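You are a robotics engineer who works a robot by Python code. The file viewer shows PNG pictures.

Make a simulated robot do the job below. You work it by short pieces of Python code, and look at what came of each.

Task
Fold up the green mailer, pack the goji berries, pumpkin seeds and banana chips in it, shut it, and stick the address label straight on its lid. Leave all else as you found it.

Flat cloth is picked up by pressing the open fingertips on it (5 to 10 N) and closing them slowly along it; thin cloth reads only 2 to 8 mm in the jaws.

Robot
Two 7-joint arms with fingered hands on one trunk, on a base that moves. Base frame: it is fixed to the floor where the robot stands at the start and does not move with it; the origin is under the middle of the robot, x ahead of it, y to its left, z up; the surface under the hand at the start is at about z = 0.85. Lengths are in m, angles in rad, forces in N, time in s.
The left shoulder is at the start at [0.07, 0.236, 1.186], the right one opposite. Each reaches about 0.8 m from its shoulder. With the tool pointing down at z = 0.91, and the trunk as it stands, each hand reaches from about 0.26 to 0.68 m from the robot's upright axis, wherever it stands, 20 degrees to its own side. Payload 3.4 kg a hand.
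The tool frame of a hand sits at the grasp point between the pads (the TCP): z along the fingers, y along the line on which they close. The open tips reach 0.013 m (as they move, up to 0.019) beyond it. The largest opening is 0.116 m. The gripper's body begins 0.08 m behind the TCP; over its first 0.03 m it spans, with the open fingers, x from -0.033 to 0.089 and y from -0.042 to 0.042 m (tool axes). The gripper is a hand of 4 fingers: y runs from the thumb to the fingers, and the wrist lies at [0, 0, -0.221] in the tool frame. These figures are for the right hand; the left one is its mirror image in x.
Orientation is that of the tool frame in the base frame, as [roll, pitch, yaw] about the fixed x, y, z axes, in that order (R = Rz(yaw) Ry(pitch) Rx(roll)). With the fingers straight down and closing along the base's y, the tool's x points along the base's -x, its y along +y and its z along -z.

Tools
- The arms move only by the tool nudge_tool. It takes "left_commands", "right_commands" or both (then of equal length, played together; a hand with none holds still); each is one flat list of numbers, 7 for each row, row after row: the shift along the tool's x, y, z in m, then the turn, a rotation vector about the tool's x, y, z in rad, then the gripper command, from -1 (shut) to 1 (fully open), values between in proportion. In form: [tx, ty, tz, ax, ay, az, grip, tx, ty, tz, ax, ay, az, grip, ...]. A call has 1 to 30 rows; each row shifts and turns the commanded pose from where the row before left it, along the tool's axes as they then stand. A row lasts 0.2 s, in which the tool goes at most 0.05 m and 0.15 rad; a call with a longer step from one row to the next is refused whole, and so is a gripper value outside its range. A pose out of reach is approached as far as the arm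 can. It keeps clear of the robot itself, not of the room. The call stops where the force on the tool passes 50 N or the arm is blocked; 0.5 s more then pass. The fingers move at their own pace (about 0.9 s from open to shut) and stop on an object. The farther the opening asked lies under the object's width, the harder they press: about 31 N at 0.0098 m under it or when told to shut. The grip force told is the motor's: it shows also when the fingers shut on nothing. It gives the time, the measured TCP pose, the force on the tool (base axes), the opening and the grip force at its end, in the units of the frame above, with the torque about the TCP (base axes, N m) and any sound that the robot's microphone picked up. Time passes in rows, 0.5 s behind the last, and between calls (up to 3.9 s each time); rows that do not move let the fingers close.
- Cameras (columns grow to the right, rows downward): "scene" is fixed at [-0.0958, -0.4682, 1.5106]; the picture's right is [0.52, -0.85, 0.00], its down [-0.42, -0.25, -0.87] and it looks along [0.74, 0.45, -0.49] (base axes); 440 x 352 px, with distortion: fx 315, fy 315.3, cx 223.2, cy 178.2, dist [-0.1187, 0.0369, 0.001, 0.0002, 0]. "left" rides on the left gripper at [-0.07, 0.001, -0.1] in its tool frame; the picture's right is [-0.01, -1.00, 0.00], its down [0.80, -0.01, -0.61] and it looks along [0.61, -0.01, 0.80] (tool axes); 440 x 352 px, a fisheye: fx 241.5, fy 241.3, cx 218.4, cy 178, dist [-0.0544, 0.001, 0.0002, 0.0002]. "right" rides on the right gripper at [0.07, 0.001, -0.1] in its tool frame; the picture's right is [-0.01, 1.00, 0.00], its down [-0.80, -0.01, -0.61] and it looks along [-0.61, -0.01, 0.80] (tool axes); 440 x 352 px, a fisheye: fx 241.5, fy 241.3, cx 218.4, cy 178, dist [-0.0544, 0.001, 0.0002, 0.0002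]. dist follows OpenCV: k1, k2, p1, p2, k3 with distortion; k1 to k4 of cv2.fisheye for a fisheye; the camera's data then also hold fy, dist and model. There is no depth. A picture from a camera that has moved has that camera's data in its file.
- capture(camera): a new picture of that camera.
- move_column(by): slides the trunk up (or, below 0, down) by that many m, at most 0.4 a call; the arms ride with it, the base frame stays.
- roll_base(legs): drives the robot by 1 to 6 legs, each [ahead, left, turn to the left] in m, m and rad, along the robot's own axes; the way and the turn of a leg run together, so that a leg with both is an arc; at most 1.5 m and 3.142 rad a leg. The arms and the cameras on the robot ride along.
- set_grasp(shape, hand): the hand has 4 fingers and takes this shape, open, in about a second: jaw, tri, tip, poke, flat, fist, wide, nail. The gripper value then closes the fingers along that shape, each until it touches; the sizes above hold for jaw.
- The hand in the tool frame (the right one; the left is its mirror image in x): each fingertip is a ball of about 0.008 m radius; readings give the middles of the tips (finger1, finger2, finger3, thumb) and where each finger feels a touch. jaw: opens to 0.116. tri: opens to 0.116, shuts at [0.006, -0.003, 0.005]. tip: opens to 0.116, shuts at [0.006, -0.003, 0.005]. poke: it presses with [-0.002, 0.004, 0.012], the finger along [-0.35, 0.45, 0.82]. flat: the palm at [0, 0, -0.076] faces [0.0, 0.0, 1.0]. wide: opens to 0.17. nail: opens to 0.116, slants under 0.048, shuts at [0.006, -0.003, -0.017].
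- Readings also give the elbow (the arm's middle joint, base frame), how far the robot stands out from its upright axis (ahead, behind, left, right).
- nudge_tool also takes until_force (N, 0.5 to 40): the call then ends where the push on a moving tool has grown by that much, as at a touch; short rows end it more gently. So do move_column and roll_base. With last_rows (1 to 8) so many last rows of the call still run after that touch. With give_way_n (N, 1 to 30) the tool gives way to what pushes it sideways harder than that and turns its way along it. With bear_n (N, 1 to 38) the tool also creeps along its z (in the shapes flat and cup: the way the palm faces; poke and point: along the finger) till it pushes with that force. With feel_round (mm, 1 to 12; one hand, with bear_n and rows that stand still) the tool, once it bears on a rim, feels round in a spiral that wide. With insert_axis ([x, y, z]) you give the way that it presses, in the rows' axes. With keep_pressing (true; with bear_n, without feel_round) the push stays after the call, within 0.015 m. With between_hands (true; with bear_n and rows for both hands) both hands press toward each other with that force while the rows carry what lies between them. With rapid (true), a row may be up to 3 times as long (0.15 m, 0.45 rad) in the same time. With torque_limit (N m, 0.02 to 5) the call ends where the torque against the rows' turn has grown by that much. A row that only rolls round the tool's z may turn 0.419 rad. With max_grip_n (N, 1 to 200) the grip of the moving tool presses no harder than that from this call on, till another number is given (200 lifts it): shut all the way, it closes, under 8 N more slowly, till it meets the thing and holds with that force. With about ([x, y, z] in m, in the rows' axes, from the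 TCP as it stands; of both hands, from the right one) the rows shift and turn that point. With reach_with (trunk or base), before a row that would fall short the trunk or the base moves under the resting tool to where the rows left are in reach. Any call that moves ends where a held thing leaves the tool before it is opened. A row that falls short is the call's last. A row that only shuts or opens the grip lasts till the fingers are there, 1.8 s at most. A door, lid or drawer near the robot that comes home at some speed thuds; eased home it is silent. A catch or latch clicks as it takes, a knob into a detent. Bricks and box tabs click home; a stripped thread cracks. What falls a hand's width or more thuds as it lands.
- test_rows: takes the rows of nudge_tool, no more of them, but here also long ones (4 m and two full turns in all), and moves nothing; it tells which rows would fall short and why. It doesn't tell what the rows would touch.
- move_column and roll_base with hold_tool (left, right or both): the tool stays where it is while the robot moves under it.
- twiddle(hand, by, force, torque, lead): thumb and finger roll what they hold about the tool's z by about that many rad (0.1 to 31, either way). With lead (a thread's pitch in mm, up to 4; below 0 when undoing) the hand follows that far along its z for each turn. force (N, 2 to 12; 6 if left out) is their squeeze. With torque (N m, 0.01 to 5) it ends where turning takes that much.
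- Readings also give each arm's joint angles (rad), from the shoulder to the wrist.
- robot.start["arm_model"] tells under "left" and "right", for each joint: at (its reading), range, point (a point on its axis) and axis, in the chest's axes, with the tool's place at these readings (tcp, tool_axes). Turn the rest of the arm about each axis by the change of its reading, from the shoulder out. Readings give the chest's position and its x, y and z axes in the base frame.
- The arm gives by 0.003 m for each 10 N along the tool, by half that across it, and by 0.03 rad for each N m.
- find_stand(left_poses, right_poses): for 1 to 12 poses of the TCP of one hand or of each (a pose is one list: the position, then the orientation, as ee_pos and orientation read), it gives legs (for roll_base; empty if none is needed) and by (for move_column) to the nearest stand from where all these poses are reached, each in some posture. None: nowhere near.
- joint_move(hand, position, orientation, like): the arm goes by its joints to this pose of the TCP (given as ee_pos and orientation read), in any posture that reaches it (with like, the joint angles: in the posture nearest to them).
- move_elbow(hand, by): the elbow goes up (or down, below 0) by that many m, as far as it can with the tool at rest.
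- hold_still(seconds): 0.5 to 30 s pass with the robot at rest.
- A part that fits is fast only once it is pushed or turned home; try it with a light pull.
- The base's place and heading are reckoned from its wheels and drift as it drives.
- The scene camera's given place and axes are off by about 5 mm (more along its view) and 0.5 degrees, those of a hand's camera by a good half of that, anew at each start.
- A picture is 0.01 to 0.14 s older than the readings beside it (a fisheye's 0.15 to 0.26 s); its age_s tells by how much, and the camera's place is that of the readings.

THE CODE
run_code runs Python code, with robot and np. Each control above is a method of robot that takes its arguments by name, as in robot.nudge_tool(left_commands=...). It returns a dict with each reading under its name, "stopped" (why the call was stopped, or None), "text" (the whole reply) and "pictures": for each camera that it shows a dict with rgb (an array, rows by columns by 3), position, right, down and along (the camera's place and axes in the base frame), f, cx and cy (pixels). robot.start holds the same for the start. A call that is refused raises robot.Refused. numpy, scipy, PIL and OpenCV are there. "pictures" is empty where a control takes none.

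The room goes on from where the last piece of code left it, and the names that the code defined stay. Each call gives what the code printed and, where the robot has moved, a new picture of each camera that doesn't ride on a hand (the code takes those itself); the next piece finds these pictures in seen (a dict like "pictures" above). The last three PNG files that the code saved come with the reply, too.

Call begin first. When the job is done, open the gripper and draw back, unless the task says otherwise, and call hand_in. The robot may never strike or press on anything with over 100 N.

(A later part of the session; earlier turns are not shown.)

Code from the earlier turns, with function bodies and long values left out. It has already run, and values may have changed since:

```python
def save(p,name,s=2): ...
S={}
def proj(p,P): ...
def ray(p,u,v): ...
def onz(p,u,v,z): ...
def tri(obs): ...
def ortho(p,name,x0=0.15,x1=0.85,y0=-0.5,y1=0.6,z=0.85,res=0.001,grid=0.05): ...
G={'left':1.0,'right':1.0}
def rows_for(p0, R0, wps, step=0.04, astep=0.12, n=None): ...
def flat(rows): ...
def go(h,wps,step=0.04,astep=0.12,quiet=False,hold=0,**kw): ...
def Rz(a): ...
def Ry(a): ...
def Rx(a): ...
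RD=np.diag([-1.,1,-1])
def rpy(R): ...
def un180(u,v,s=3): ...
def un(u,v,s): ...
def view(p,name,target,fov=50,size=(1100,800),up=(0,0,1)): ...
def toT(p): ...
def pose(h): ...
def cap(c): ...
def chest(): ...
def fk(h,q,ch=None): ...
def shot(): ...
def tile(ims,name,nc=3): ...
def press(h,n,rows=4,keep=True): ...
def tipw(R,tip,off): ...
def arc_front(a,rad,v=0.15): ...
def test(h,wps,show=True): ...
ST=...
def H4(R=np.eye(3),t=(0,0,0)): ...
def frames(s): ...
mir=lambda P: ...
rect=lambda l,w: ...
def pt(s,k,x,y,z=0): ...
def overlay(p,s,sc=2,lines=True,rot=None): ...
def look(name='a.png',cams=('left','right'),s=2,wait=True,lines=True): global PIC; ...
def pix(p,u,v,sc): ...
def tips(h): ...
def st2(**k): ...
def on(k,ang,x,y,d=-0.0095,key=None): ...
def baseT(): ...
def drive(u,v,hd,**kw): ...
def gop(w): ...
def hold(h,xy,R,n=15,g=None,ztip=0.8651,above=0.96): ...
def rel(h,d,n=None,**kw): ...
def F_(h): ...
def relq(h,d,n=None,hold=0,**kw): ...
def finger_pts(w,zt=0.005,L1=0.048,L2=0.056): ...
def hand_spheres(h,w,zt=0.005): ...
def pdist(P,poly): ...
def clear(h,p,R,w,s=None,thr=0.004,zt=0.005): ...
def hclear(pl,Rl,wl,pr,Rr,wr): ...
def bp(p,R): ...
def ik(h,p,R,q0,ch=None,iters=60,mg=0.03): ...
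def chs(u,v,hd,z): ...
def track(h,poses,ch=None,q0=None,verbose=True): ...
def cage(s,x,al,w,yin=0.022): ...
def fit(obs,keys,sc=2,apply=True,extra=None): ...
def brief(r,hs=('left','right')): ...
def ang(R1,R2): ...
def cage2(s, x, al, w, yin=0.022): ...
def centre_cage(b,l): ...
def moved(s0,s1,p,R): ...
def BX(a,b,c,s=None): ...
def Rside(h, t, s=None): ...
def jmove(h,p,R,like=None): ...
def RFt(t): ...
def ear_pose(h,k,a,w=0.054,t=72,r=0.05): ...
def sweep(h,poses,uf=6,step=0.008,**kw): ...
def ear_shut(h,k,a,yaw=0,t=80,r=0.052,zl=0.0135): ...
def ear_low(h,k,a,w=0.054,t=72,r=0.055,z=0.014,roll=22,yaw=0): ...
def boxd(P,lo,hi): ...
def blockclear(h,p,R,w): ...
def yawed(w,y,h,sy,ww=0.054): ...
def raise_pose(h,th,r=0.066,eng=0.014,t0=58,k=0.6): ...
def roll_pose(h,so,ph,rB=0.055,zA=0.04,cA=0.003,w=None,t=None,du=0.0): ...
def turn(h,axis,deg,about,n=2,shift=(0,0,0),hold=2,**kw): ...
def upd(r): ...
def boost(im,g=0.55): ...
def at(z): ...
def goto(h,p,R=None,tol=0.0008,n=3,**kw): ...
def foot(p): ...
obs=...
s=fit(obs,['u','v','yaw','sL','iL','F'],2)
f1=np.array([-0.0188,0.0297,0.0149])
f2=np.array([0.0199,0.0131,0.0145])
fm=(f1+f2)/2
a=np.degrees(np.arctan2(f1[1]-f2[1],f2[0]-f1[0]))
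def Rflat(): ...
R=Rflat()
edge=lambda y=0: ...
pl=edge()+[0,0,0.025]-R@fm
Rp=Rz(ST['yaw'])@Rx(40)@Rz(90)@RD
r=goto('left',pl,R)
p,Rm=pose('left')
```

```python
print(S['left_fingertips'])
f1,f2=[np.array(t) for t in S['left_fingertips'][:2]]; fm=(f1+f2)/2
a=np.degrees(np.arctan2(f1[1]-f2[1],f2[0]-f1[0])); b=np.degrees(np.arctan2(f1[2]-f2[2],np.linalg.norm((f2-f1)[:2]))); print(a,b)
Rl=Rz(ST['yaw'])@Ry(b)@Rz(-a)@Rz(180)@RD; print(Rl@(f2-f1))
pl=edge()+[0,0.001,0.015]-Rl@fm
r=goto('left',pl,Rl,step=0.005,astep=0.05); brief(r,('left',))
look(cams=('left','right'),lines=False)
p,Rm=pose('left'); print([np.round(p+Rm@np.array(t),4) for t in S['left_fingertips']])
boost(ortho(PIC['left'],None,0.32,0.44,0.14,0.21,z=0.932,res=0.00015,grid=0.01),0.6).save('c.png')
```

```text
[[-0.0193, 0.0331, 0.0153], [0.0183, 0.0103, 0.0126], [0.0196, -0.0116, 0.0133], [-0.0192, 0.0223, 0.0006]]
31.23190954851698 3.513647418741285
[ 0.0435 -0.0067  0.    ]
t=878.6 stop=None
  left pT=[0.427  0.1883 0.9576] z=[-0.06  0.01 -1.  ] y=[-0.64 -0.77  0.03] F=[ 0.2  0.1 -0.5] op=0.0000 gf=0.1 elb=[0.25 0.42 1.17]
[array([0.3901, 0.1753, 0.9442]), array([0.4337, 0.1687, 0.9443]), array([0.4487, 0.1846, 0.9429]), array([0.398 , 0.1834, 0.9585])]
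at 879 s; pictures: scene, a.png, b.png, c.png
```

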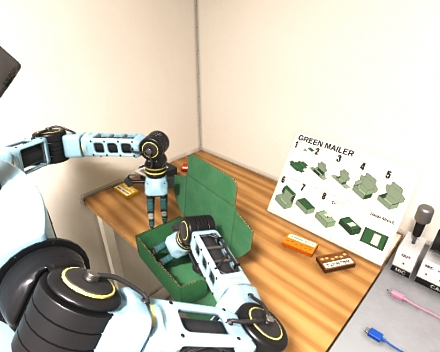

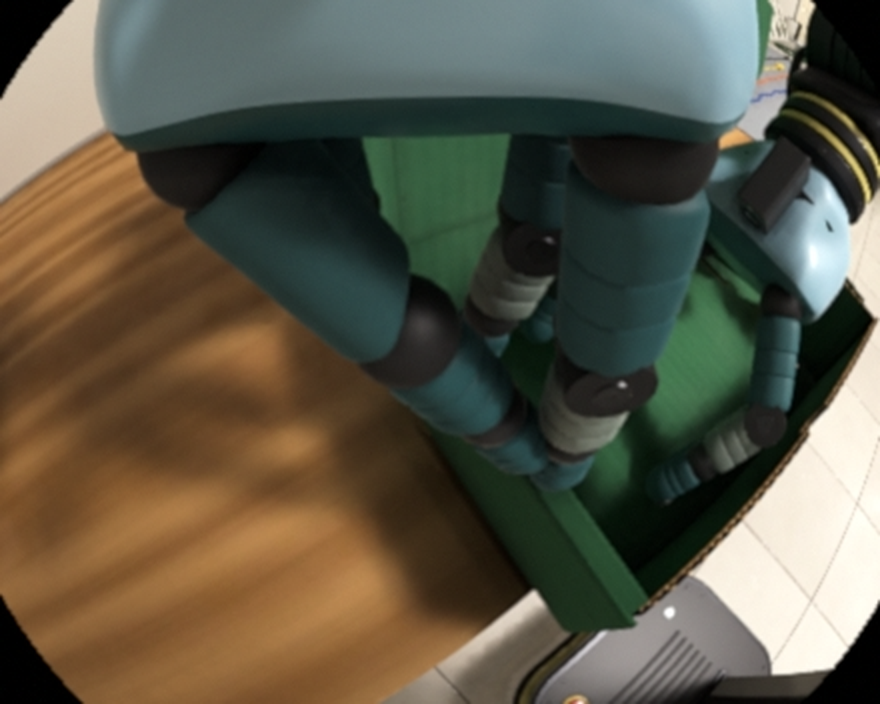

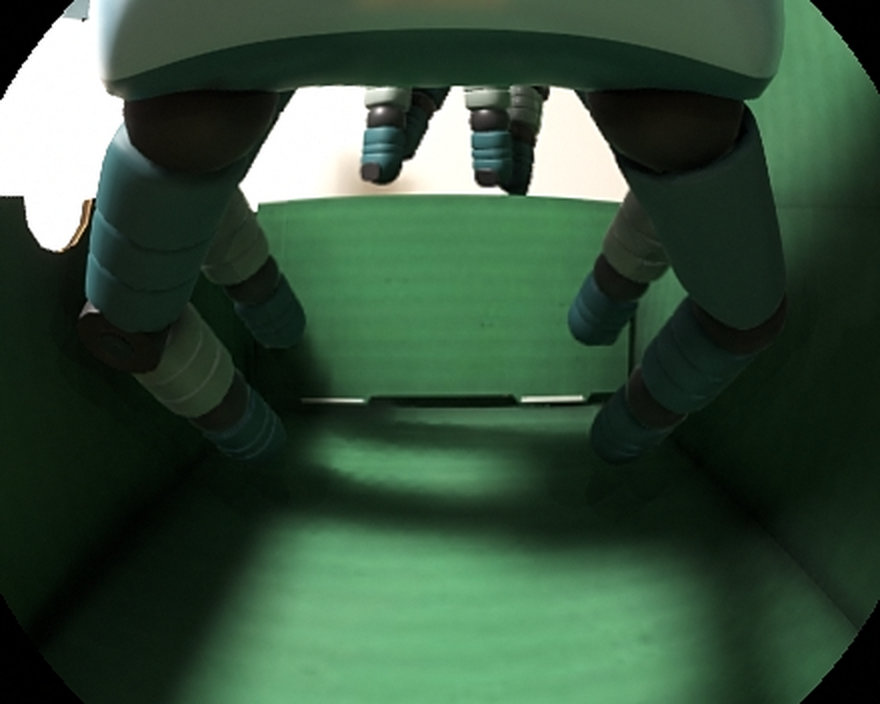

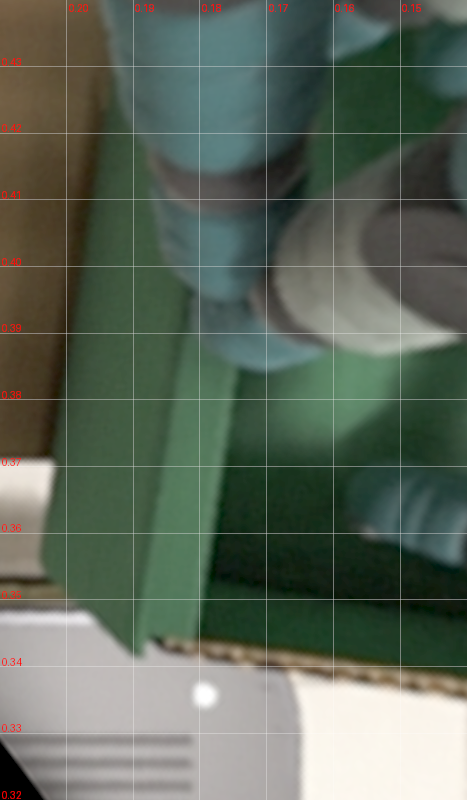

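```python
r=relq('left',[0,-0.0005,-0.010],n=5,until_force=3); brief(r,('left',))
press('left',15,rows=6); print(S['left_fingertips'])
vv=Rz(ST['yaw'])[:,1]
def foot(p): return boost(view(p,None,BX(0.0,0.114,0.006),fov=64,size=(1400,170)),0.45)
def relB(h): return (Rz(-ST['yaw'])@(pose(h)[0]-BX(0,0,0))).round(4)
r=go('right',(BX(0,0.070,0.031),Rp),step=0.008,hold=2,quiet=True)
ims=[foot(cap('right'))]
for i in range(5):
    r=relq('right',0.004*vv,n=2,hold=2,until_force=12)
    print(relB('right'),F_('right').round(1),np.round(pose('left')[0],4),F_('left').round(1),r['stopped'] and r['stopped'][:60])
    ims.append(foot(cap('right')))
    if F_('right')[1]<-5 or r['stopped']: break
tile(ims,'a.png',1)
```

```text
t=880.5 stop=stopped in row 4 (left hand): the force on the tool changed by as much as w
  left pT=[0.4284 0.1856 0.9543] z=[-0.06  0.01 -1.  ] y=[-0.64 -0.77  0.03] F=[-0.6 -0.2  0.6] op=0.0000 gf=0.0 elb=[0.24 0.42 1.17]
t=881.9 stop=None
  left pT=[0.4272 0.1849 0.9532] z=[-0.05 -0.   -1.  ] y=[-0.64 -0.77  0.04] F=[ 0.1  0.1 14.7] op=0.0000 gf=0.0 elb=[0.25 0.42 1.17]
  | left_touch: [-, [0.0155, 0.013, 0.0207], -, -]
[[-0.0193, 0.0331, 0.0153], [0.0192, 0.0089, 0.013], [0.0196, -0.0116, 0.0133], [-0.0192, 0.0223, 0.0006]]
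[-0.0019  0.0731  0.0329] [-0.5 -0.6 -0.2] [0.4284 0.1849 0.9526] [-0.   1.  15.4] None
[-0.0015  0.0783  0.0336] [-0.2 -0.6  0.5] [0.4264 0.1846 0.9523] [-0.5 -0.5 14.2] None
[-0.0023  0.08    0.0321] [ 0.8 -2.3  1.3] [0.4276 0.1847 0.9522] [-0.5  1.2 15.3] None
[-0.0026  0.0826  0.0322] [-2.2 -6.8  4.3] [0.4269 0.1846 0.9517] [-1.2  1.7 12.9] None
at 890 s; pictures: scene, a.png
```

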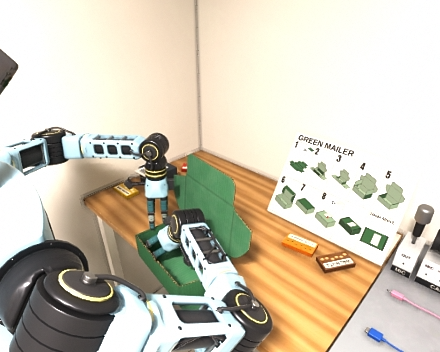

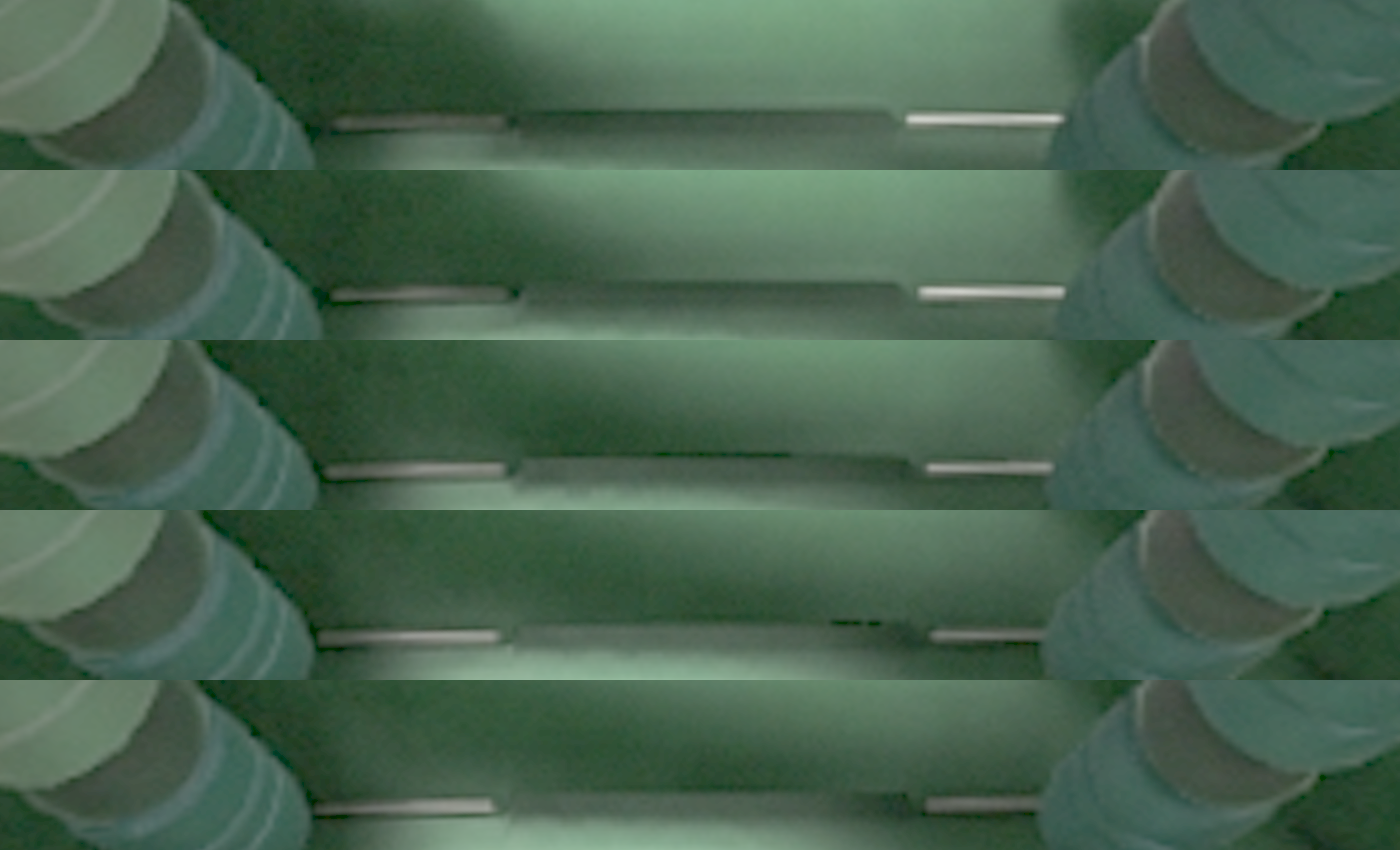

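```python
press('left',38,rows=10); print(S['left_fingertips'])
ims=[foot(cap('right'))]
for i in range(6):
    r=relq('right',0.003*vv,n=2,hold=2,until_force=12)
    print(relB('right'),F_('right').round(1),np.round(pose('left')[0],4),F_('left').round(1),r['stopped'] and r['stopped'][:60])
    ims.append(foot(cap('right')))
    if F_('right')[1]<-20 or r['stopped'] or 'click' in r['text'].lower(): break
tile(ims,'b.png',1); look(cams=('left',),lines=False)
```

```text
t=892.8 stop=None
  left pT=[0.4266 0.1846 0.9514] z=[-0.05 -0.01 -1.  ] y=[-0.64 -0.77  0.04] F=[-2.2  4.9 37.6] op=0.0000 gf=0.1 elb=[0.24 0.42 1.17]
  | left_touch: [-, [0.014, 0.01, 0.0217], -, -]
[[-0.0193, 0.0331, 0.0153], [0.0192, 0.0072, 0.0121], [0.0196, -0.0116, 0.0133], [-0.0192, 0.0223, 0.0006]]
[-0.004   0.0823  0.0329] [-0.6 -9.   0.2] [0.4261 0.184  0.953 ] [-3.3  3.5 38.1] None
[-0.0035  0.084   0.0328] [  0.1 -12.9  -1.2] [0.4242 0.1834 0.9526] [-6.   4.3 37.2] None
[-0.0036  0.0924  0.0305] [-2.1 -3.9 -0.3] [0.4276 0.186  0.9347] [ 5.9  5.5 31.3] None
[-0.0022  0.0959  0.0325] [-3.5 -6.2  1.4] [0.4255 0.1874 0.9239] [0.5 4.5 7. ] None
[-0.0002  0.0971  0.0325] [-3.6 -9.8  1.8] [0.4268 0.1883 0.9224] [2.3 5.9 5.1] None
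[-0.0015  0.0989  0.0317] [ -4.7 -12.8   2.4] [0.4274 0.189  0.9236] [ 3.7 10.5  6.2] None
at 903 s; pictures: scene, b.png, a.png
```

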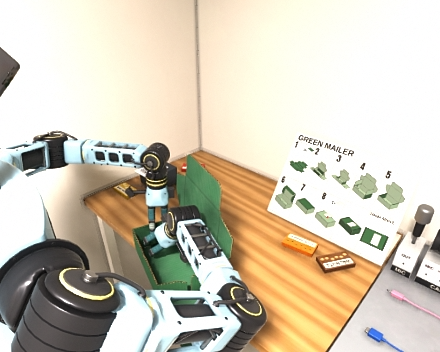

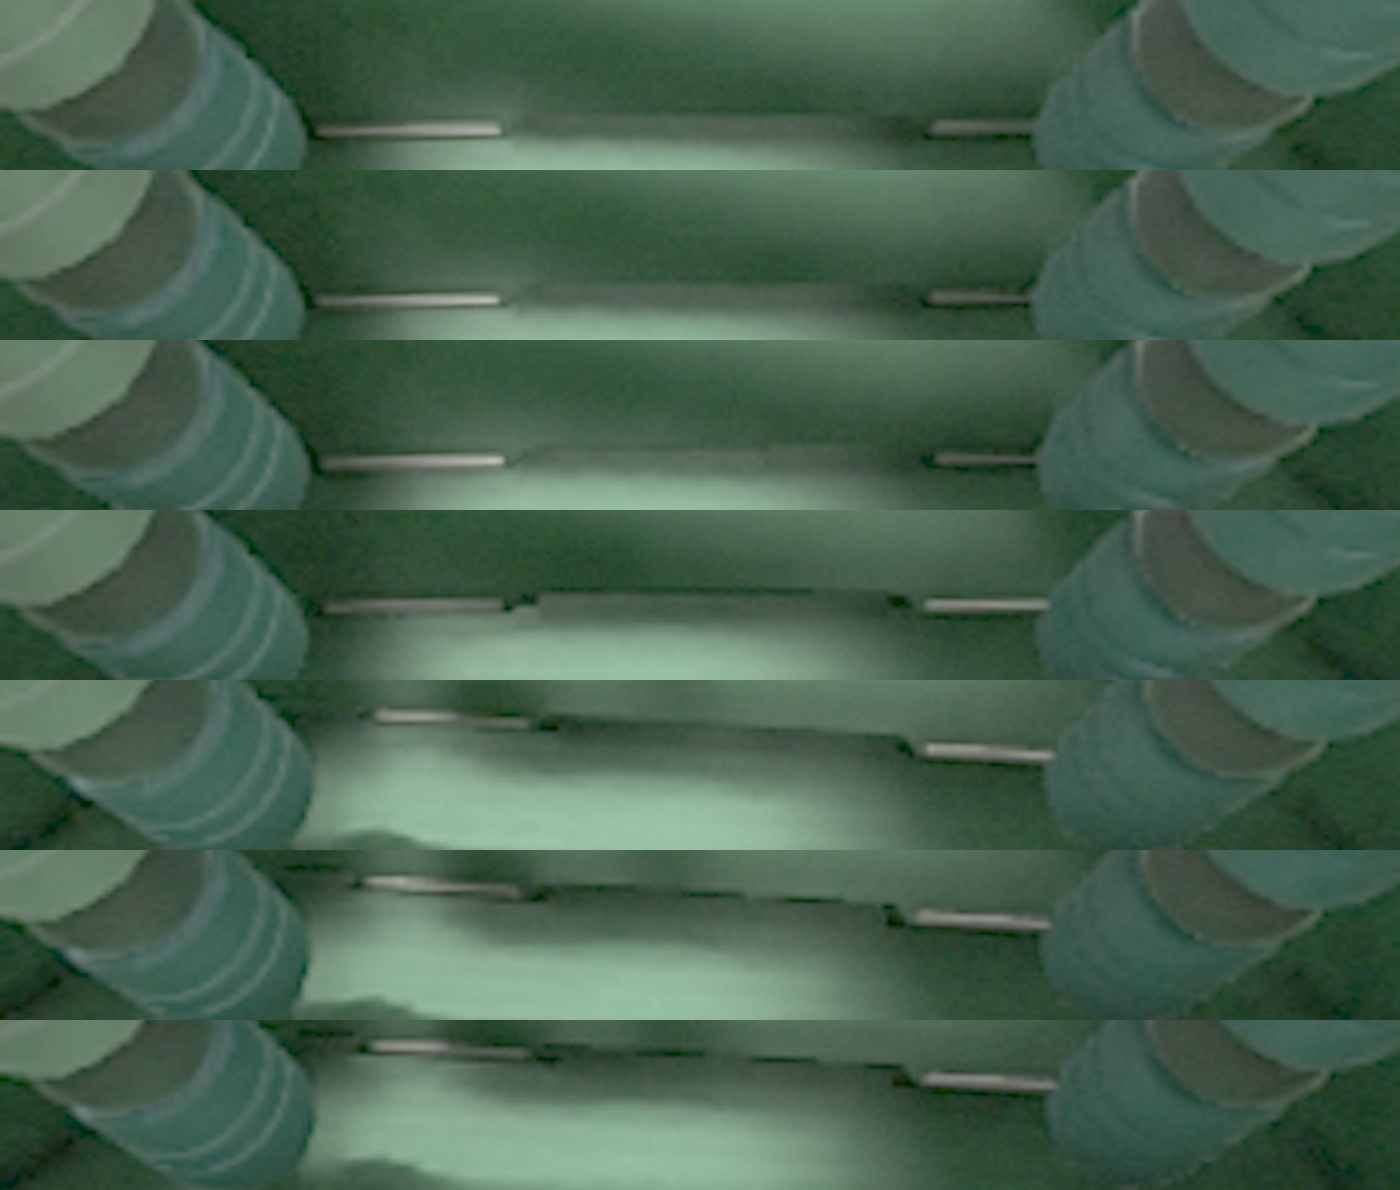

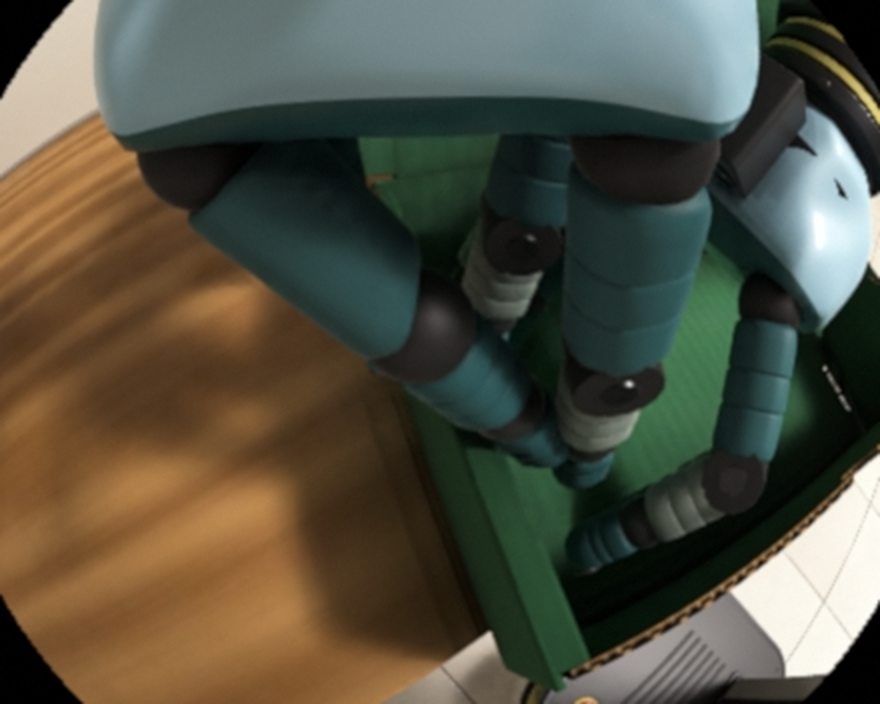

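```python
r=relq('right',-0.02*vv+[0,0,0.004],n=4,hold=1); brief(r)
print(S['left_fingertips'])
r=relq('left',[0,-0.002,0.02],n=5,hold=1); brief(r,('left',))
r=relq('left',[0,0,0.04],n=6,hold=1); brief(r)
look(cams=('left','right'),lines=False)
```

```text
t=904.3 stop=None
  left pT=[0.4273 0.1868 0.9233] z=[-0.06  0.01 -1.  ] y=[-0.63 -0.78  0.03] F=[ 6.3 -2.1  1.7] op=0.0000 gf=0.1 elb=[0.24 0.42 1.16]
  right pT=[0.4042 0.1379 0.8857] z=[ 0.1   0.63 -0.77] y=[-0.99  0.15 -0.  ] F=[-7.1  2.9 -0.1] op=0.0754 gf=0.1 elb=[ 0.24 -0.28  1.06]
  | left_touch: [-, [0.0164, 0.0084, 0.0137], [0.0195, -0.0014, 0.0116], -]
  | right_touch: [-, -, [-0.0225, -0.0525, 0.0128], [0.0215, -0.0628, -0.0455]]
[[-0.0187, 0.0428, 0.0135], [0.0188, 0.0156, 0.0138], [0.0193, -0.0059, 0.0126], [-0.0176, 0.0287, -0.0026]]
t=906.2 stop=None
  left pT=[0.4276 0.1841 0.9376] z=[-0.06  0.01 -1.  ] y=[-0.63 -0.77  0.03] F=[ 4.8 -2.9 -5.2] op=0.0000 gf=0.1 elb=[0.25 0.42 1.17]
  | left_touch: [-, [0.0171, 0.0067, 0.0133], [0.02, -0.004, 0.0127], -]
t=908.3 stop=None
  left pT=[0.4257 0.1818 0.9809] z=[-0.06  0.01 -1.  ] y=[-0.64 -0.77  0.03] F=[-0.4  0.6 -0.6] op=0.0000 gf=0.1 elb=[0.25 0.42 1.18]
  right pT=[0.4054 0.136  0.8849] z=[ 0.1   0.63 -0.77] y=[-0.99  0.15 -0.  ] F=[-1.2  0.4  0.7] op=0.0765 gf=0.2 elb=[ 0.24 -0.28  1.06]
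  | right_touch: [-, -, [-0.0232, -0.0507, 0.013], -]
at 909 s; pictures: scene, a.png, b.png
```

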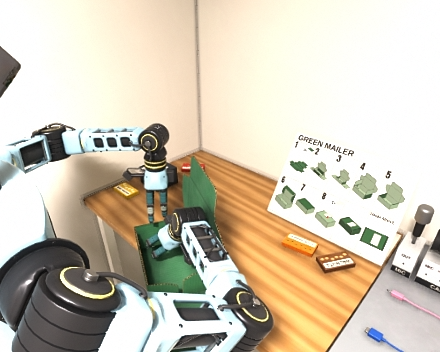

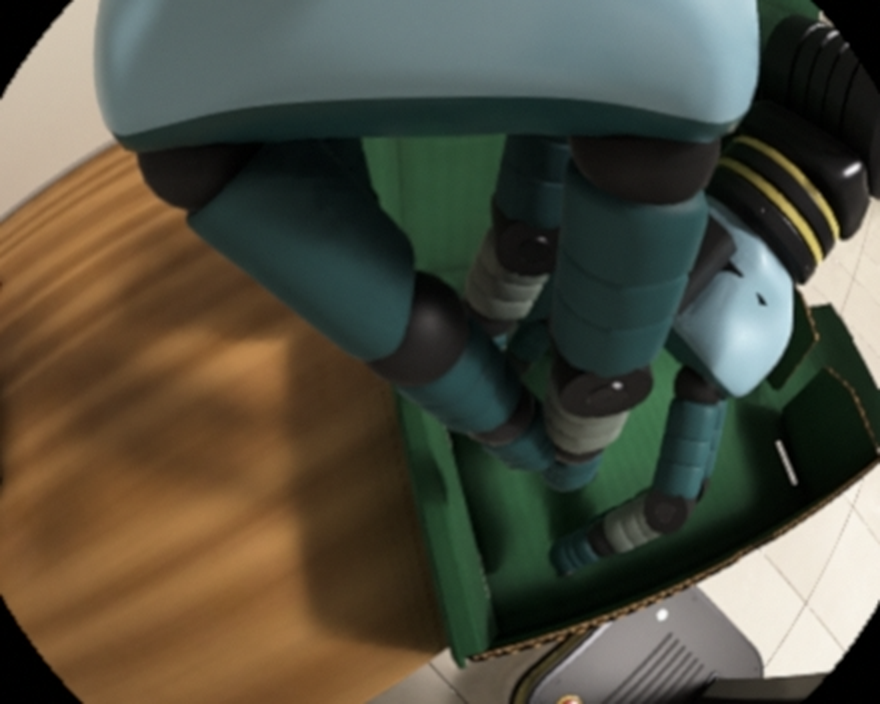

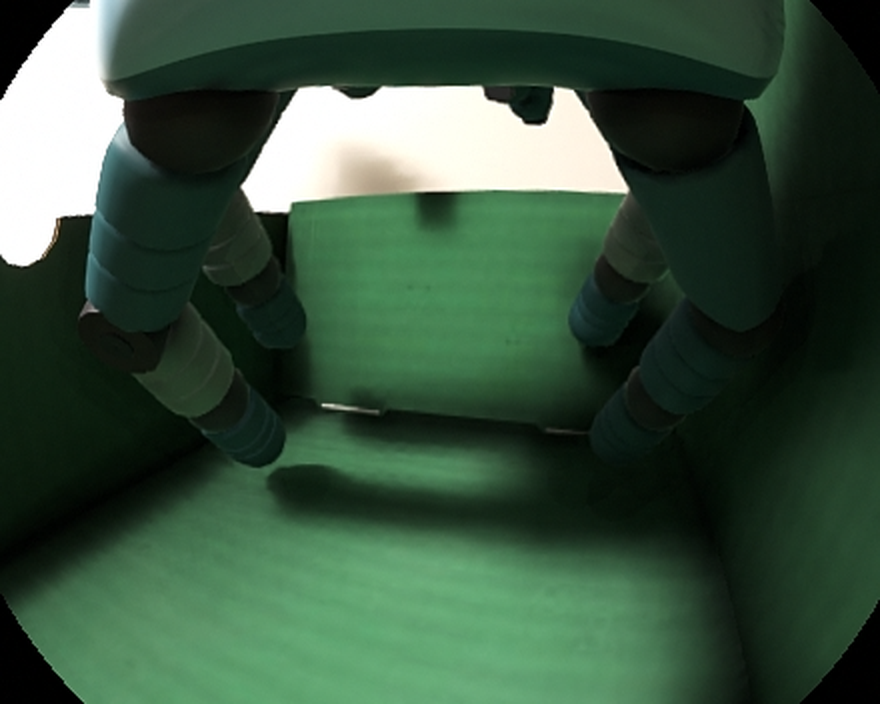

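```python
ST.update(yaw=-22)
obs=[(PIC['left'],'F',0.0775,-0.1195,470,659),(PIC['left'],'base',-0.056,-0.114,795,484),(PIC['left'],'base',-0.024,-0.114,778,440),
(PIC['right'],'iL',0,0.074,292,208),(PIC['right'],'iL',0.078,0.052,321,405),(PIC['right'],'iL',0.078,0.028,381,412),(PIC['right'],'iL',0.078,-0.028,545,430),(PIC['left'],'sL',0.0775,0.076,461,667)]
s=fit(obs,['u','v','yaw','sL','iL','F'],2)
overlay(PIC['left'],ST,2,True).save('a.png'); overlay(cap('scene'),ST,2,True).save('b.png')
print([BX(a,b,0).round(3) for a in(-0.077,0.077) for b in (0.12,-0.12,-0.28)])
```

```text
{'u': 0.3755, 'v': 0.0837, 'yaw': -26.5443, 'sL': 88.6682, 'iL': 166.2413, 'F': 91.8374} [ 0.7 -0.2 -1.   1.7 -0.8  0.5 -1.8 -0.4 -1.  -0.7  0.3 -1.1  2.9 -0.5  0.   0.5]
[array([0.36 , 0.225, 0.85 ]), array([0.253, 0.011, 0.85 ]), array([ 0.181, -0.132,  0.85 ]), array([0.498, 0.157, 0.85 ]), array([ 0.391, -0.058,  0.85 ]), array([ 0.319, -0.201,  0.85 ])]
at 909 s; pictures: a.png, b.png
```

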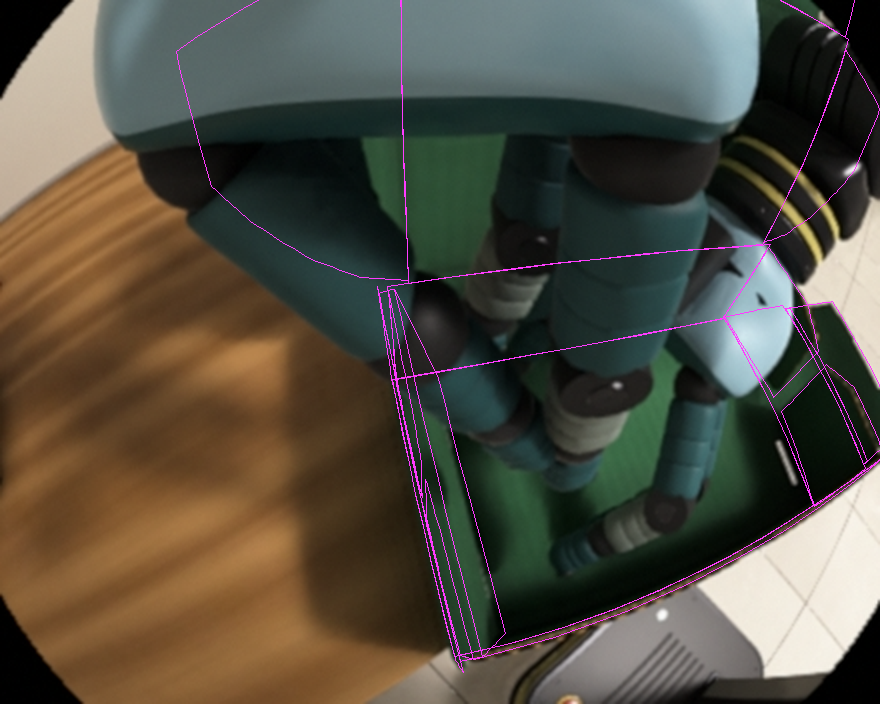

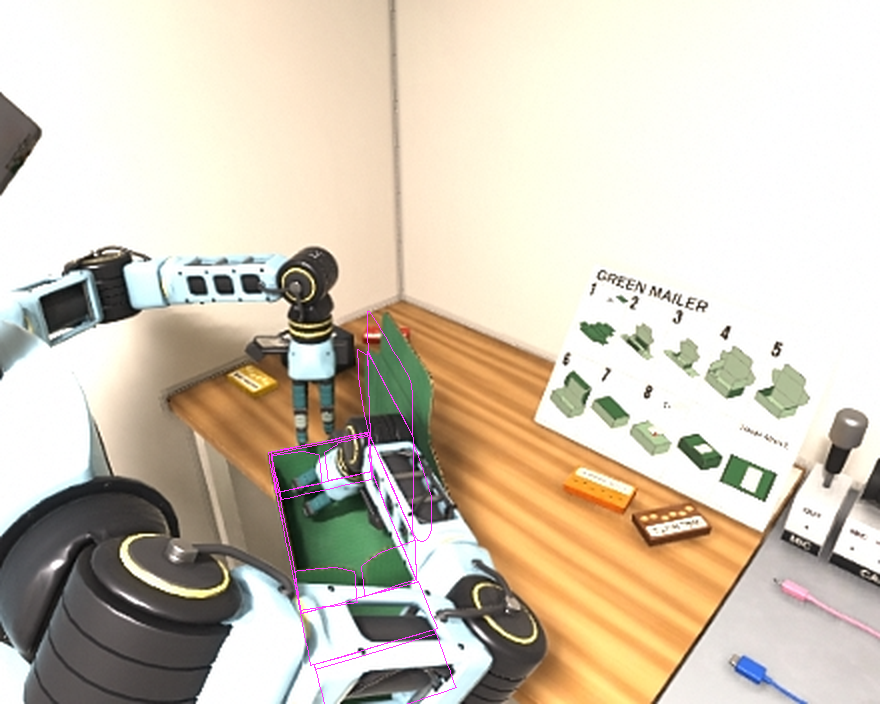

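```python
G['right']=gop(0.03); r=relq('right',[0,0,0],n=1,hold=2)
Rp=Rz(ST['yaw'])@Rx(35)@Rz(90)@RD
r=go('right',(BX(-0.003,0.025,0.038),Rp),step=0.008,astep=0.05,hold=1)
Rv=Rz(ST['yaw'])@Rz(180)@RD
r=go('left',(BX(0,0.115,0.135),Rv),step=0.015,astep=0.08,quiet=True)
upd(robot.set_grasp(shape='jaw',hand='left')); G['left']=gop(0.05)
r=goto('left',BX(0,0.115,0.115),Rv,step=0.01); r=relq('left',[0,0,0],n=1,hold=3); brief(r)
look(cams=('left','right'),lines=True)
```

```text
t=913.1 stop=None
  right pT=[0.3848 0.1074 0.8883] z=[ 0.25  0.52 -0.82] y=[-0.89  0.45  0.01] F=[0.4 0.1 0.8] op=0.0286 gf=0.1 elb=[ 0.23 -0.3   1.05]
t=918.0 stop=None
  left pT=[0.4261 0.1866 0.9651] z=[-0.  0. -1.] y=[-0.45 -0.9   0.  ] F=[-0.3  0.1 -0.3] op=0.0494 gf=0.1 elb=[0.24 0.43 1.17]
  right pT=[0.3848 0.1077 0.8884] z=[ 0.25  0.52 -0.82] y=[-0.89  0.45  0.01] F=[-0.  -0.4 -0.3] op=0.0286 gf=0.0 elb=[ 0.23 -0.3   1.05]
at 919 s; pictures: scene, a.png, b.png
```

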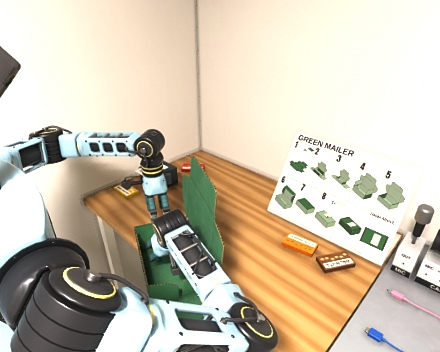

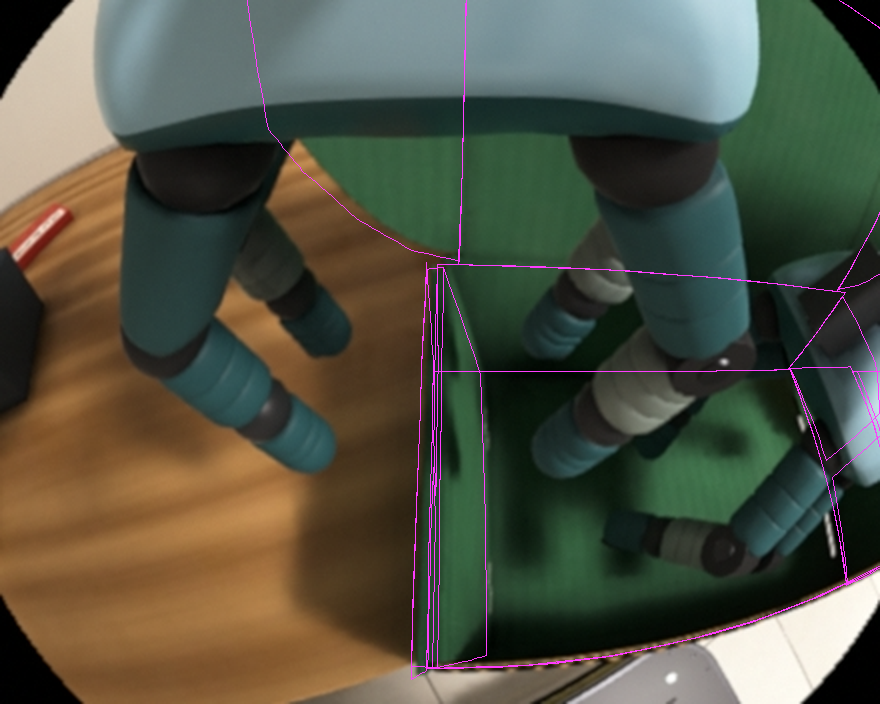

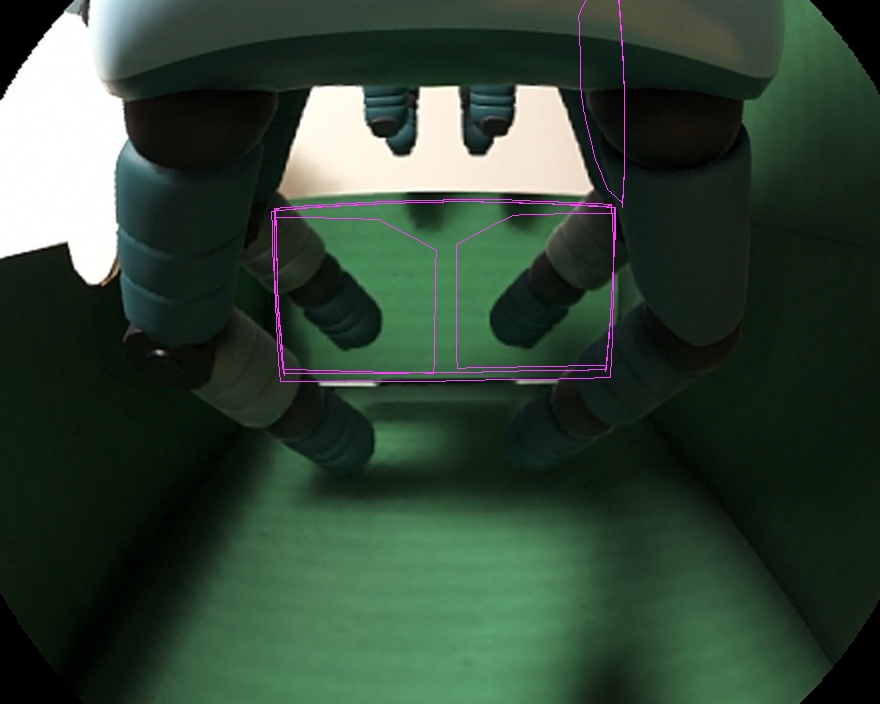

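```python
r=go('left',(BX(0,0.1155,0.042),Rv),step=0.012,hold=1)
r=upd(robot.nudge_tool(left_commands=[0,0,0,0,0,0,-1]*5,max_grip_n=20)); G['left']=-1; brief(r,('left',))
r=go('right',[(BX(-0.015,-0.01,0.14),Rp),(np.array([0.36,-0.12,1.06]),Rx(30)@Rz(80)@RD)],step=0.02,astep=0.08)
def carry(h,new,n=20,lift=0.0,**kw):
    p,R=pose(h); pb=Rz(-ST['yaw'])@(p-BX(0,0,0)); Rb=Rz(-ST['yaw'])@R; W=[]
    for t in np.linspace(0,1,5)[1:]:
        s=dict(ST); s.update({k:ST[k]+t*(new[k]-ST[k]) for k in new})
        W.append((BX(*pb,s=s)+[0,0,lift*(t<0.99)],Rz(s['yaw'])@Rb))
    r=go(h,W,step=0.008,astep=0.03,hold=1,**kw); ST.update(new); return r
r=carry('left',dict(u=0.44,v=0.02,yaw=0.0))
look(cams=('left','right'),lines=True)
```

```text
t=920.5 stop=None
  left pT=[0.4277 0.1855 0.8928] z=[ 0.01 -0.   -1.  ] y=[-0.45 -0.89 -0.  ] F=[0.1 0.7 0. ] op=0.0494 gf=0.1 elb=[0.24 0.43 1.14]
t=922.9 stop=None
  left pT=[0.4277 0.1854 0.8926] z=[ 0.01 -0.   -1.  ] y=[-0.45 -0.89 -0.  ] F=[ 0.6  0.4 -0.1] op=0.0098 gf=19.8 elb=[0.24 0.43 1.14]
  | left_touch: [[-0.0196, 0.0036, 0.0022], [0.0192, 0.003, 0.004], [0.0187, -0.0061, 0.004], [-0.0185, -0.0062, 0.0029]]
t=927.6 stop=None
  right pT=[ 0.3579 -0.121   1.0594] z=[ 0.    0.5  -0.87] y=[-0.99  0.15  0.08] F=[-0.2 -0.   0.6] op=0.0306 gf=0.1 elb=[ 0.17 -0.45  1.15]
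t=931.3 stop=None
  left pT=[0.4397 0.133  0.8932] z=[ 0.  0. -1.] y=[-0.01 -1.   -0.  ] F=[-0.   0.7  0.4] op=0.0097 gf=19.7 elb=[0.26 0.38 1.13]
  | left_touch: [[-0.0175, 0.0029, 0.003], [0.0192, 0.0035, 0.0041], [0.0178, -0.0064, 0.0045], [-0.0193, -0.0072, 0.0034]]
at 932 s; pictures: scene, a.png, b.png
```

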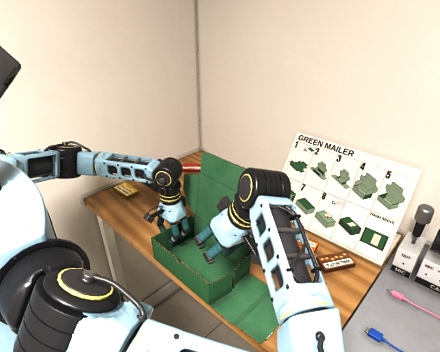

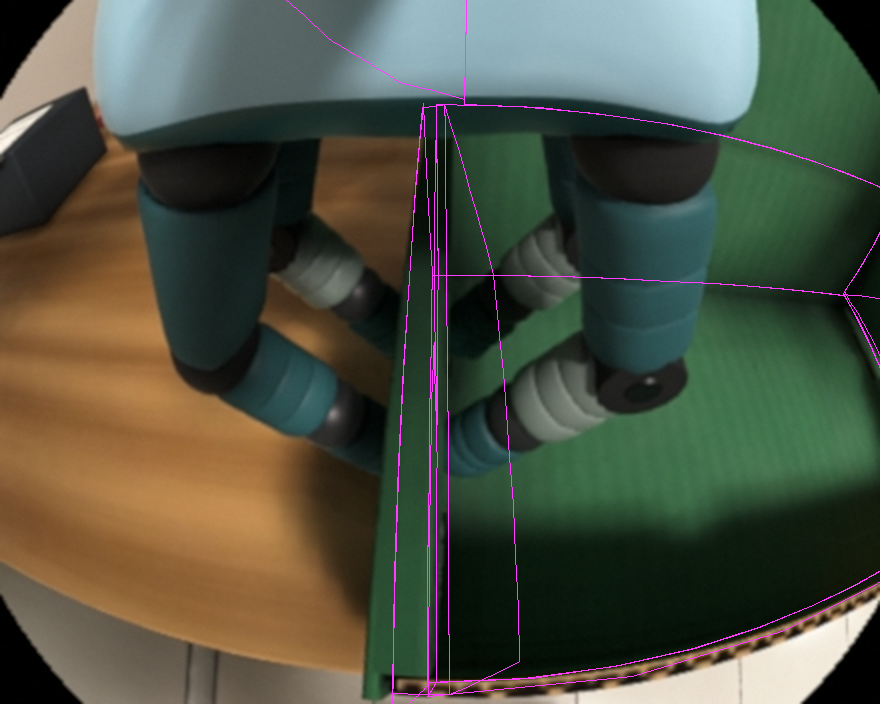

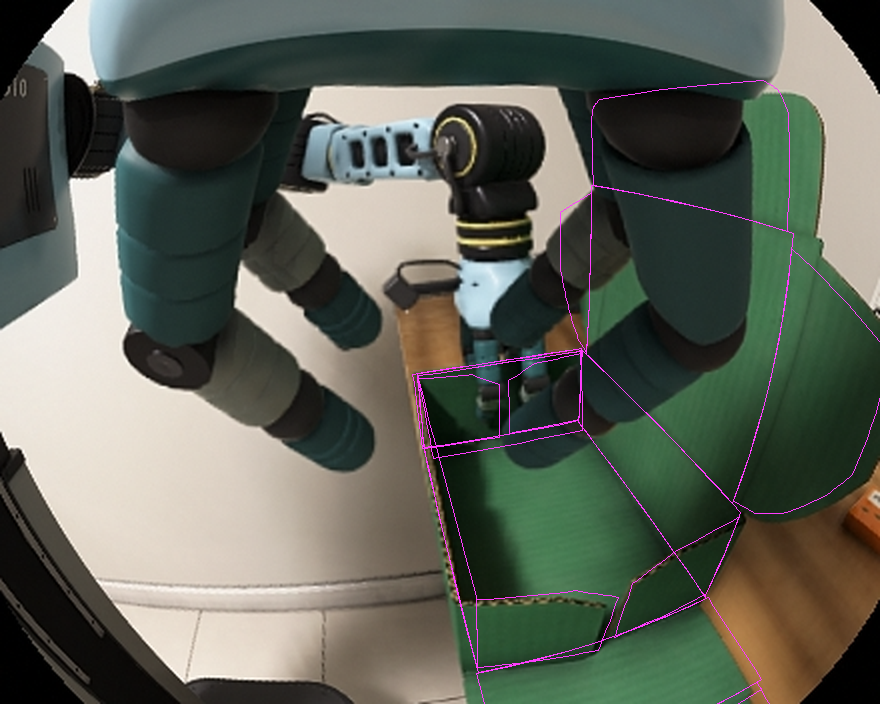

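```python
ST.update(sL=90,iL=180,L=-10)
obs=[(PIC['left'],'F',0.0775,-0.1195,398,686),(PIC['left'],'sL',0.0775,0.076,368,697),(PIC['left'],'base',0.0768,-0.118,846,293),(PIC['right'],'B',0.0775,-0.118,744,516),(PIC['right'],'F',0.0775,0.118,459,602)]
fit(obs,['u','v','yaw'],2)
G['left']=gop(0.04); relq('left',[0,0,0],n=1,hold=3)
Rv=Rz(ST['yaw'])@Rz(180)@RD; Rlo=Rz(ST['yaw'])@Rx(-20)@Rz(180)@RD
pl=BX(-0.034,0.1165,0.04)-Rlo@np.array([0,0,0.005])
r=goto('left',pl,Rlo,step=0.008,astep=0.06); brief(r,('left',))
r=upd(robot.nudge_tool(left_commands=[0,0,0,0,0,0,-1]*8,max_grip_n=8)); G['left']=-1; brief(r,('left',))
p,R=pose('left'); TL=[p+R@np.array(t) for t in S['left_touch'] if t is not None and not isinstance(t,str)]; print([(Rz(-ST['yaw'])@(t-BX(0,0,0))).round(4) for t in TL])
Rr=Rz(ST['yaw'])@Rx(35)@RD; ft=np.array([0,0.0095,0.005])
pr=BX(0.036,0.1135,0.106)-Rr@ft
test('right',[(BX(0.0,-0.02,0.15),Rr),(pr+[0,-0.04,0.02],Rr),(pr,Rr),(pr-[0,0,0.025],Rr)])
```

```text
{'u': 0.4382, 'v': 0.0213, 'yaw': -1.4339} [ 4.6  0.2 -6.1  0.2  0.3 -3.8  4.8  0.4 -2.5  5. ]
t=936.7 stop=None
  left pT=[0.4085 0.1404 0.8949] z=[-0.01 -0.34 -0.94] y=[-0.02 -0.94  0.34] F=[-0.8  0.1  0.3] op=0.0392 gf=0.0 elb=[0.21 0.45 1.13]
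t=939.5 stop=None
  left pT=[0.4081 0.1403 0.895 ] z=[-0.01 -0.34 -0.94] y=[-0.02 -0.94  0.34] F=[-0.2 -0.2 -0.1] op=0.0089 gf=7.7 elb=[0.21 0.45 1.13]
  | left_touch: [[-0.0189, 0.0057, 0.0025], [0.0187, 0.0054, 0.0023], [0.0193, -0.0049, 0.0059], [-0.0183, -0.0054, 0.0069]]
[array([-0.0519,  0.112 ,  0.0447]), array([-0.0143,  0.1123,  0.0446]), array([-0.0138,  0.1208,  0.0377]), array([-0.0514,  0.1209,  0.0368])]
every row is in reach
at 940 s; pictures: scene
```

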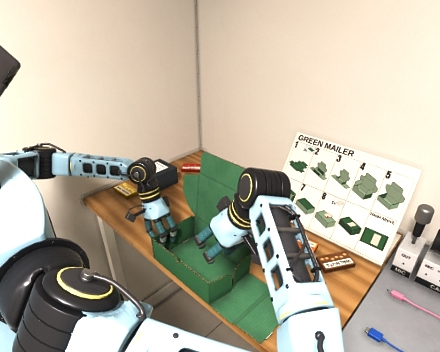

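```python
r=go('right',[(BX(0.0,-0.02,0.15),Rr,gop(0.004)),(pr+[0,-0.04,0.02],Rr),(pr,Rr)],step=0.02,astep=0.1,quiet=True); r=goto('right',pr,Rr); brief(r)
print(S['right_fingertips'])
def tipsB(h):
    p,R=pose(h); return np.array([(Rz(-ST['yaw'])@(p+R@np.array(t)-BX(0,0,0))) for t in S[h+'_fingertips']]).round(4)
print(tipsB('right'))
look(cams=('left','right'),lines=False)
```

```text
t=946.3 stop=None
  left pT=[0.4088 0.1417 0.8955] z=[-0.01 -0.34 -0.94] y=[-0.02 -0.94  0.34] F=[-0.8  0.8  0.3] op=0.0089 gf=8.5 elb=[0.21 0.45 1.13]
  right pT=[0.4765 0.1234 0.9552] z=[ 0.02  0.57 -0.82] y=[0.02 0.82 0.57] F=[-0.8  0.3 -0.4] op=0.0047 gf=0.1 elb=[ 0.28 -0.24  1.1 ]
  | left_touch: [[-0.019, 0.0069, 0.0019], [0.0195, 0.0061, 0.0021], [0.0189, -0.0047, 0.0054], [-0.0172, -0.0048, 0.0063]]
[[0.0192, 0.0099, 0.0045], [-0.0187, 0.0102, 0.0046], [-0.0187, -0.0098, 0.0038], [0.0194, -0.0101, 0.0032]]
[[0.0165 0.1137 0.107 ]
 [0.0544 0.1139 0.1074]
 [0.0544 0.097  0.0966]
 [0.0163 0.0966 0.0966]]
at 947 s; pictures: scene, a.png, b.png
```

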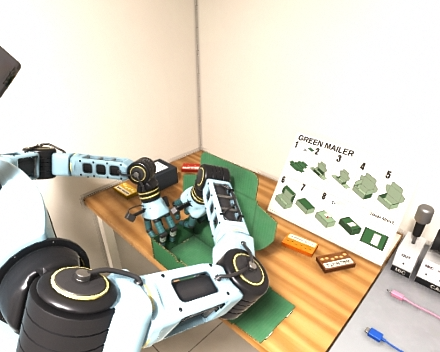

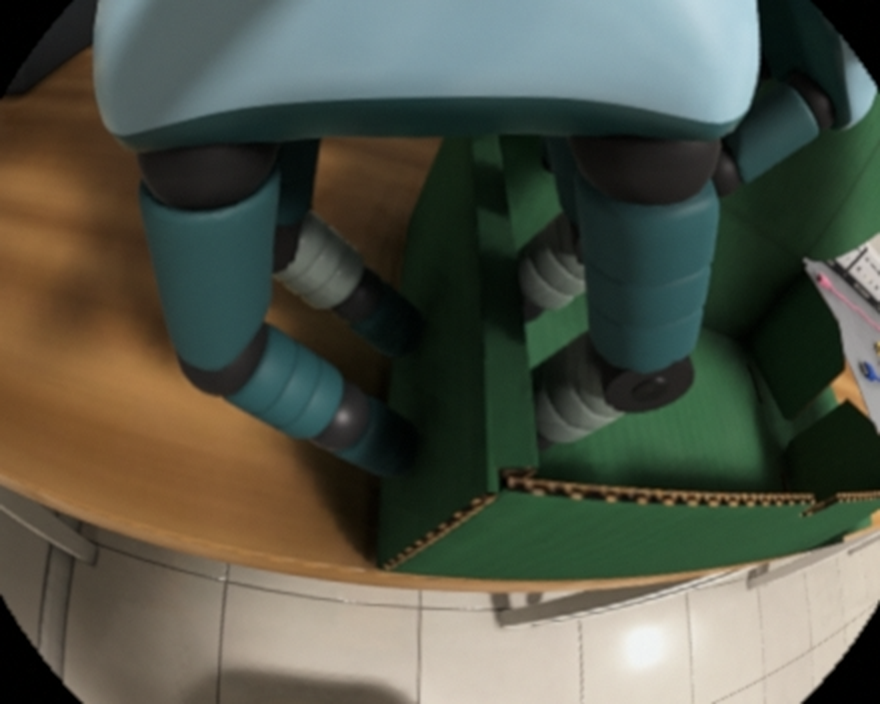

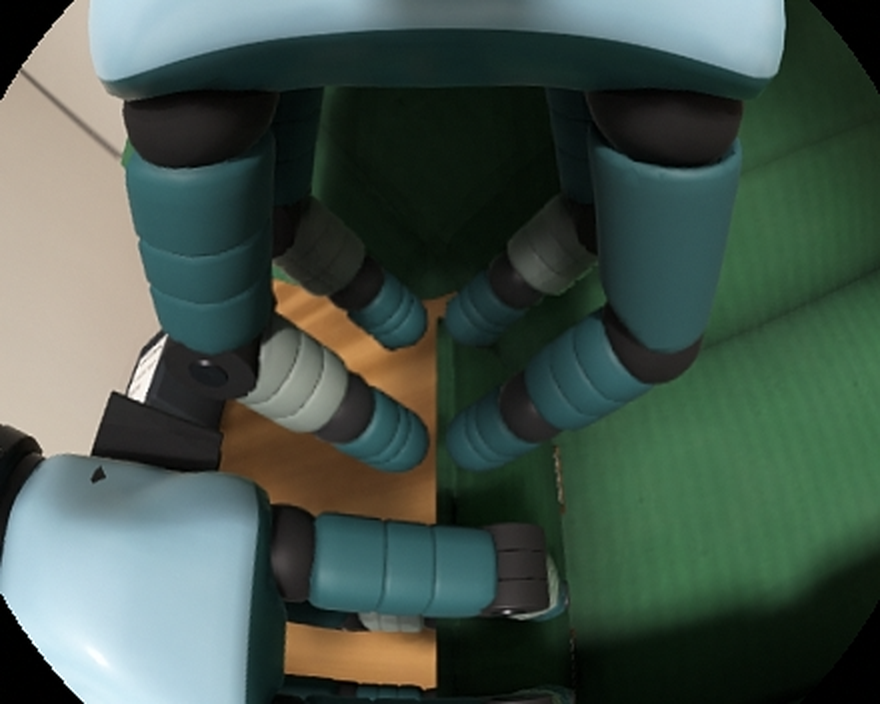

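```python
def tabv(p): return boost(view(p,None,BX(0.04,0.114,0.004),fov=16,size=(460,300),up=(0,0,1)),0.45)
def rep(h='right'):
    print('t=%.0f'%S['time'],relB(h),F_(h).round(1),'L',F_('left').round(1),tipsB(h)[:2,1:].ravel(),'op',S['left_opening'],S['right_opening'])
ims=[tabv(PIC['right'])]
r=relq('right',[0,0.0005,-0.022],n=11,until_force=3); rep(); print(S['right_touch'])
for i in range(7):
    r=relq('right',[0,0.0003,-0.002],n=1,hold=2); rep()
    if i%2==0: ims.append(tabv(cap('right')))
    if F_('right')[2]>36 or r['stopped']: break
print(S['right_touch']); ims.append(tabv(cap('right'))); tile(ims,'c.png',3)
look(cams=('left','right'),lines=False)
```

```text
NEW stopped in row 11 (right hand) the force on the tool changed by as much as was asked; the commanded pose now lies on the row's line, as far along as the tool got
t=950 [0.0354 0.1038 0.0873] [-0.3 -0.9  1.7] L [0.4 0.3 0.6] [0.1146 0.0891 0.1147 0.0895] op 0.009 0.0047
[[0.019, 0.0066, 0.0103], [-0.018, 0.0061, 0.0116], None, None]
t=950 [0.0362 0.103  0.0864] [-1.7 -0.1  4.6] L [ 0.   0.  -0.1] [0.1137 0.0883 0.1139 0.0887] op 0.009 0.0047
t=951 [0.0369 0.105  0.0857] [-1.7 -0.8  8.4] L [ 0.6  0.6 -0.4] [0.1157 0.0876 0.1159 0.0882] op 0.009 0.0055
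t=952 [0.0369 0.105  0.0854] [-1.  -0.8 11.7] L [ 1.7  0.8 -0.3] [0.1176 0.0866 0.1168 0.0869] op 0.0089 0.0053
t=953 [0.0362 0.1045 0.0848] [-0.7 -1.1 16.3] L [ 2.4  0.6 -0.2] [0.1171 0.0861 0.1163 0.0864] op 0.0085 0.0049
t=954 [0.0366 0.1063 0.0852] [-1.3 -1.1 19.4] L [ 2.6  1.5 -0.1] [0.1173 0.0878 0.117  0.0885] op 0.0085 0.0054
t=955 [0.0367 0.106  0.0854] [-2.3  0.4 20.8] L [3.1 1.3 0.7] [0.1167 0.0876 0.1173 0.0879] op 0.0085 0.0042
t=956 [0.0364 0.1037 0.0848] [-2.3  0.8 22.8] L [2.7 1.3 0.4] [0.1144 0.0881 0.115  0.0873] op 0.0085 0.0054
[[0.019, 0.0053, 0.0078], [-0.0192, 0.0059, 0.0078], None, None]
at 957 s; pictures: scene, c.png, a.png, b.png
```

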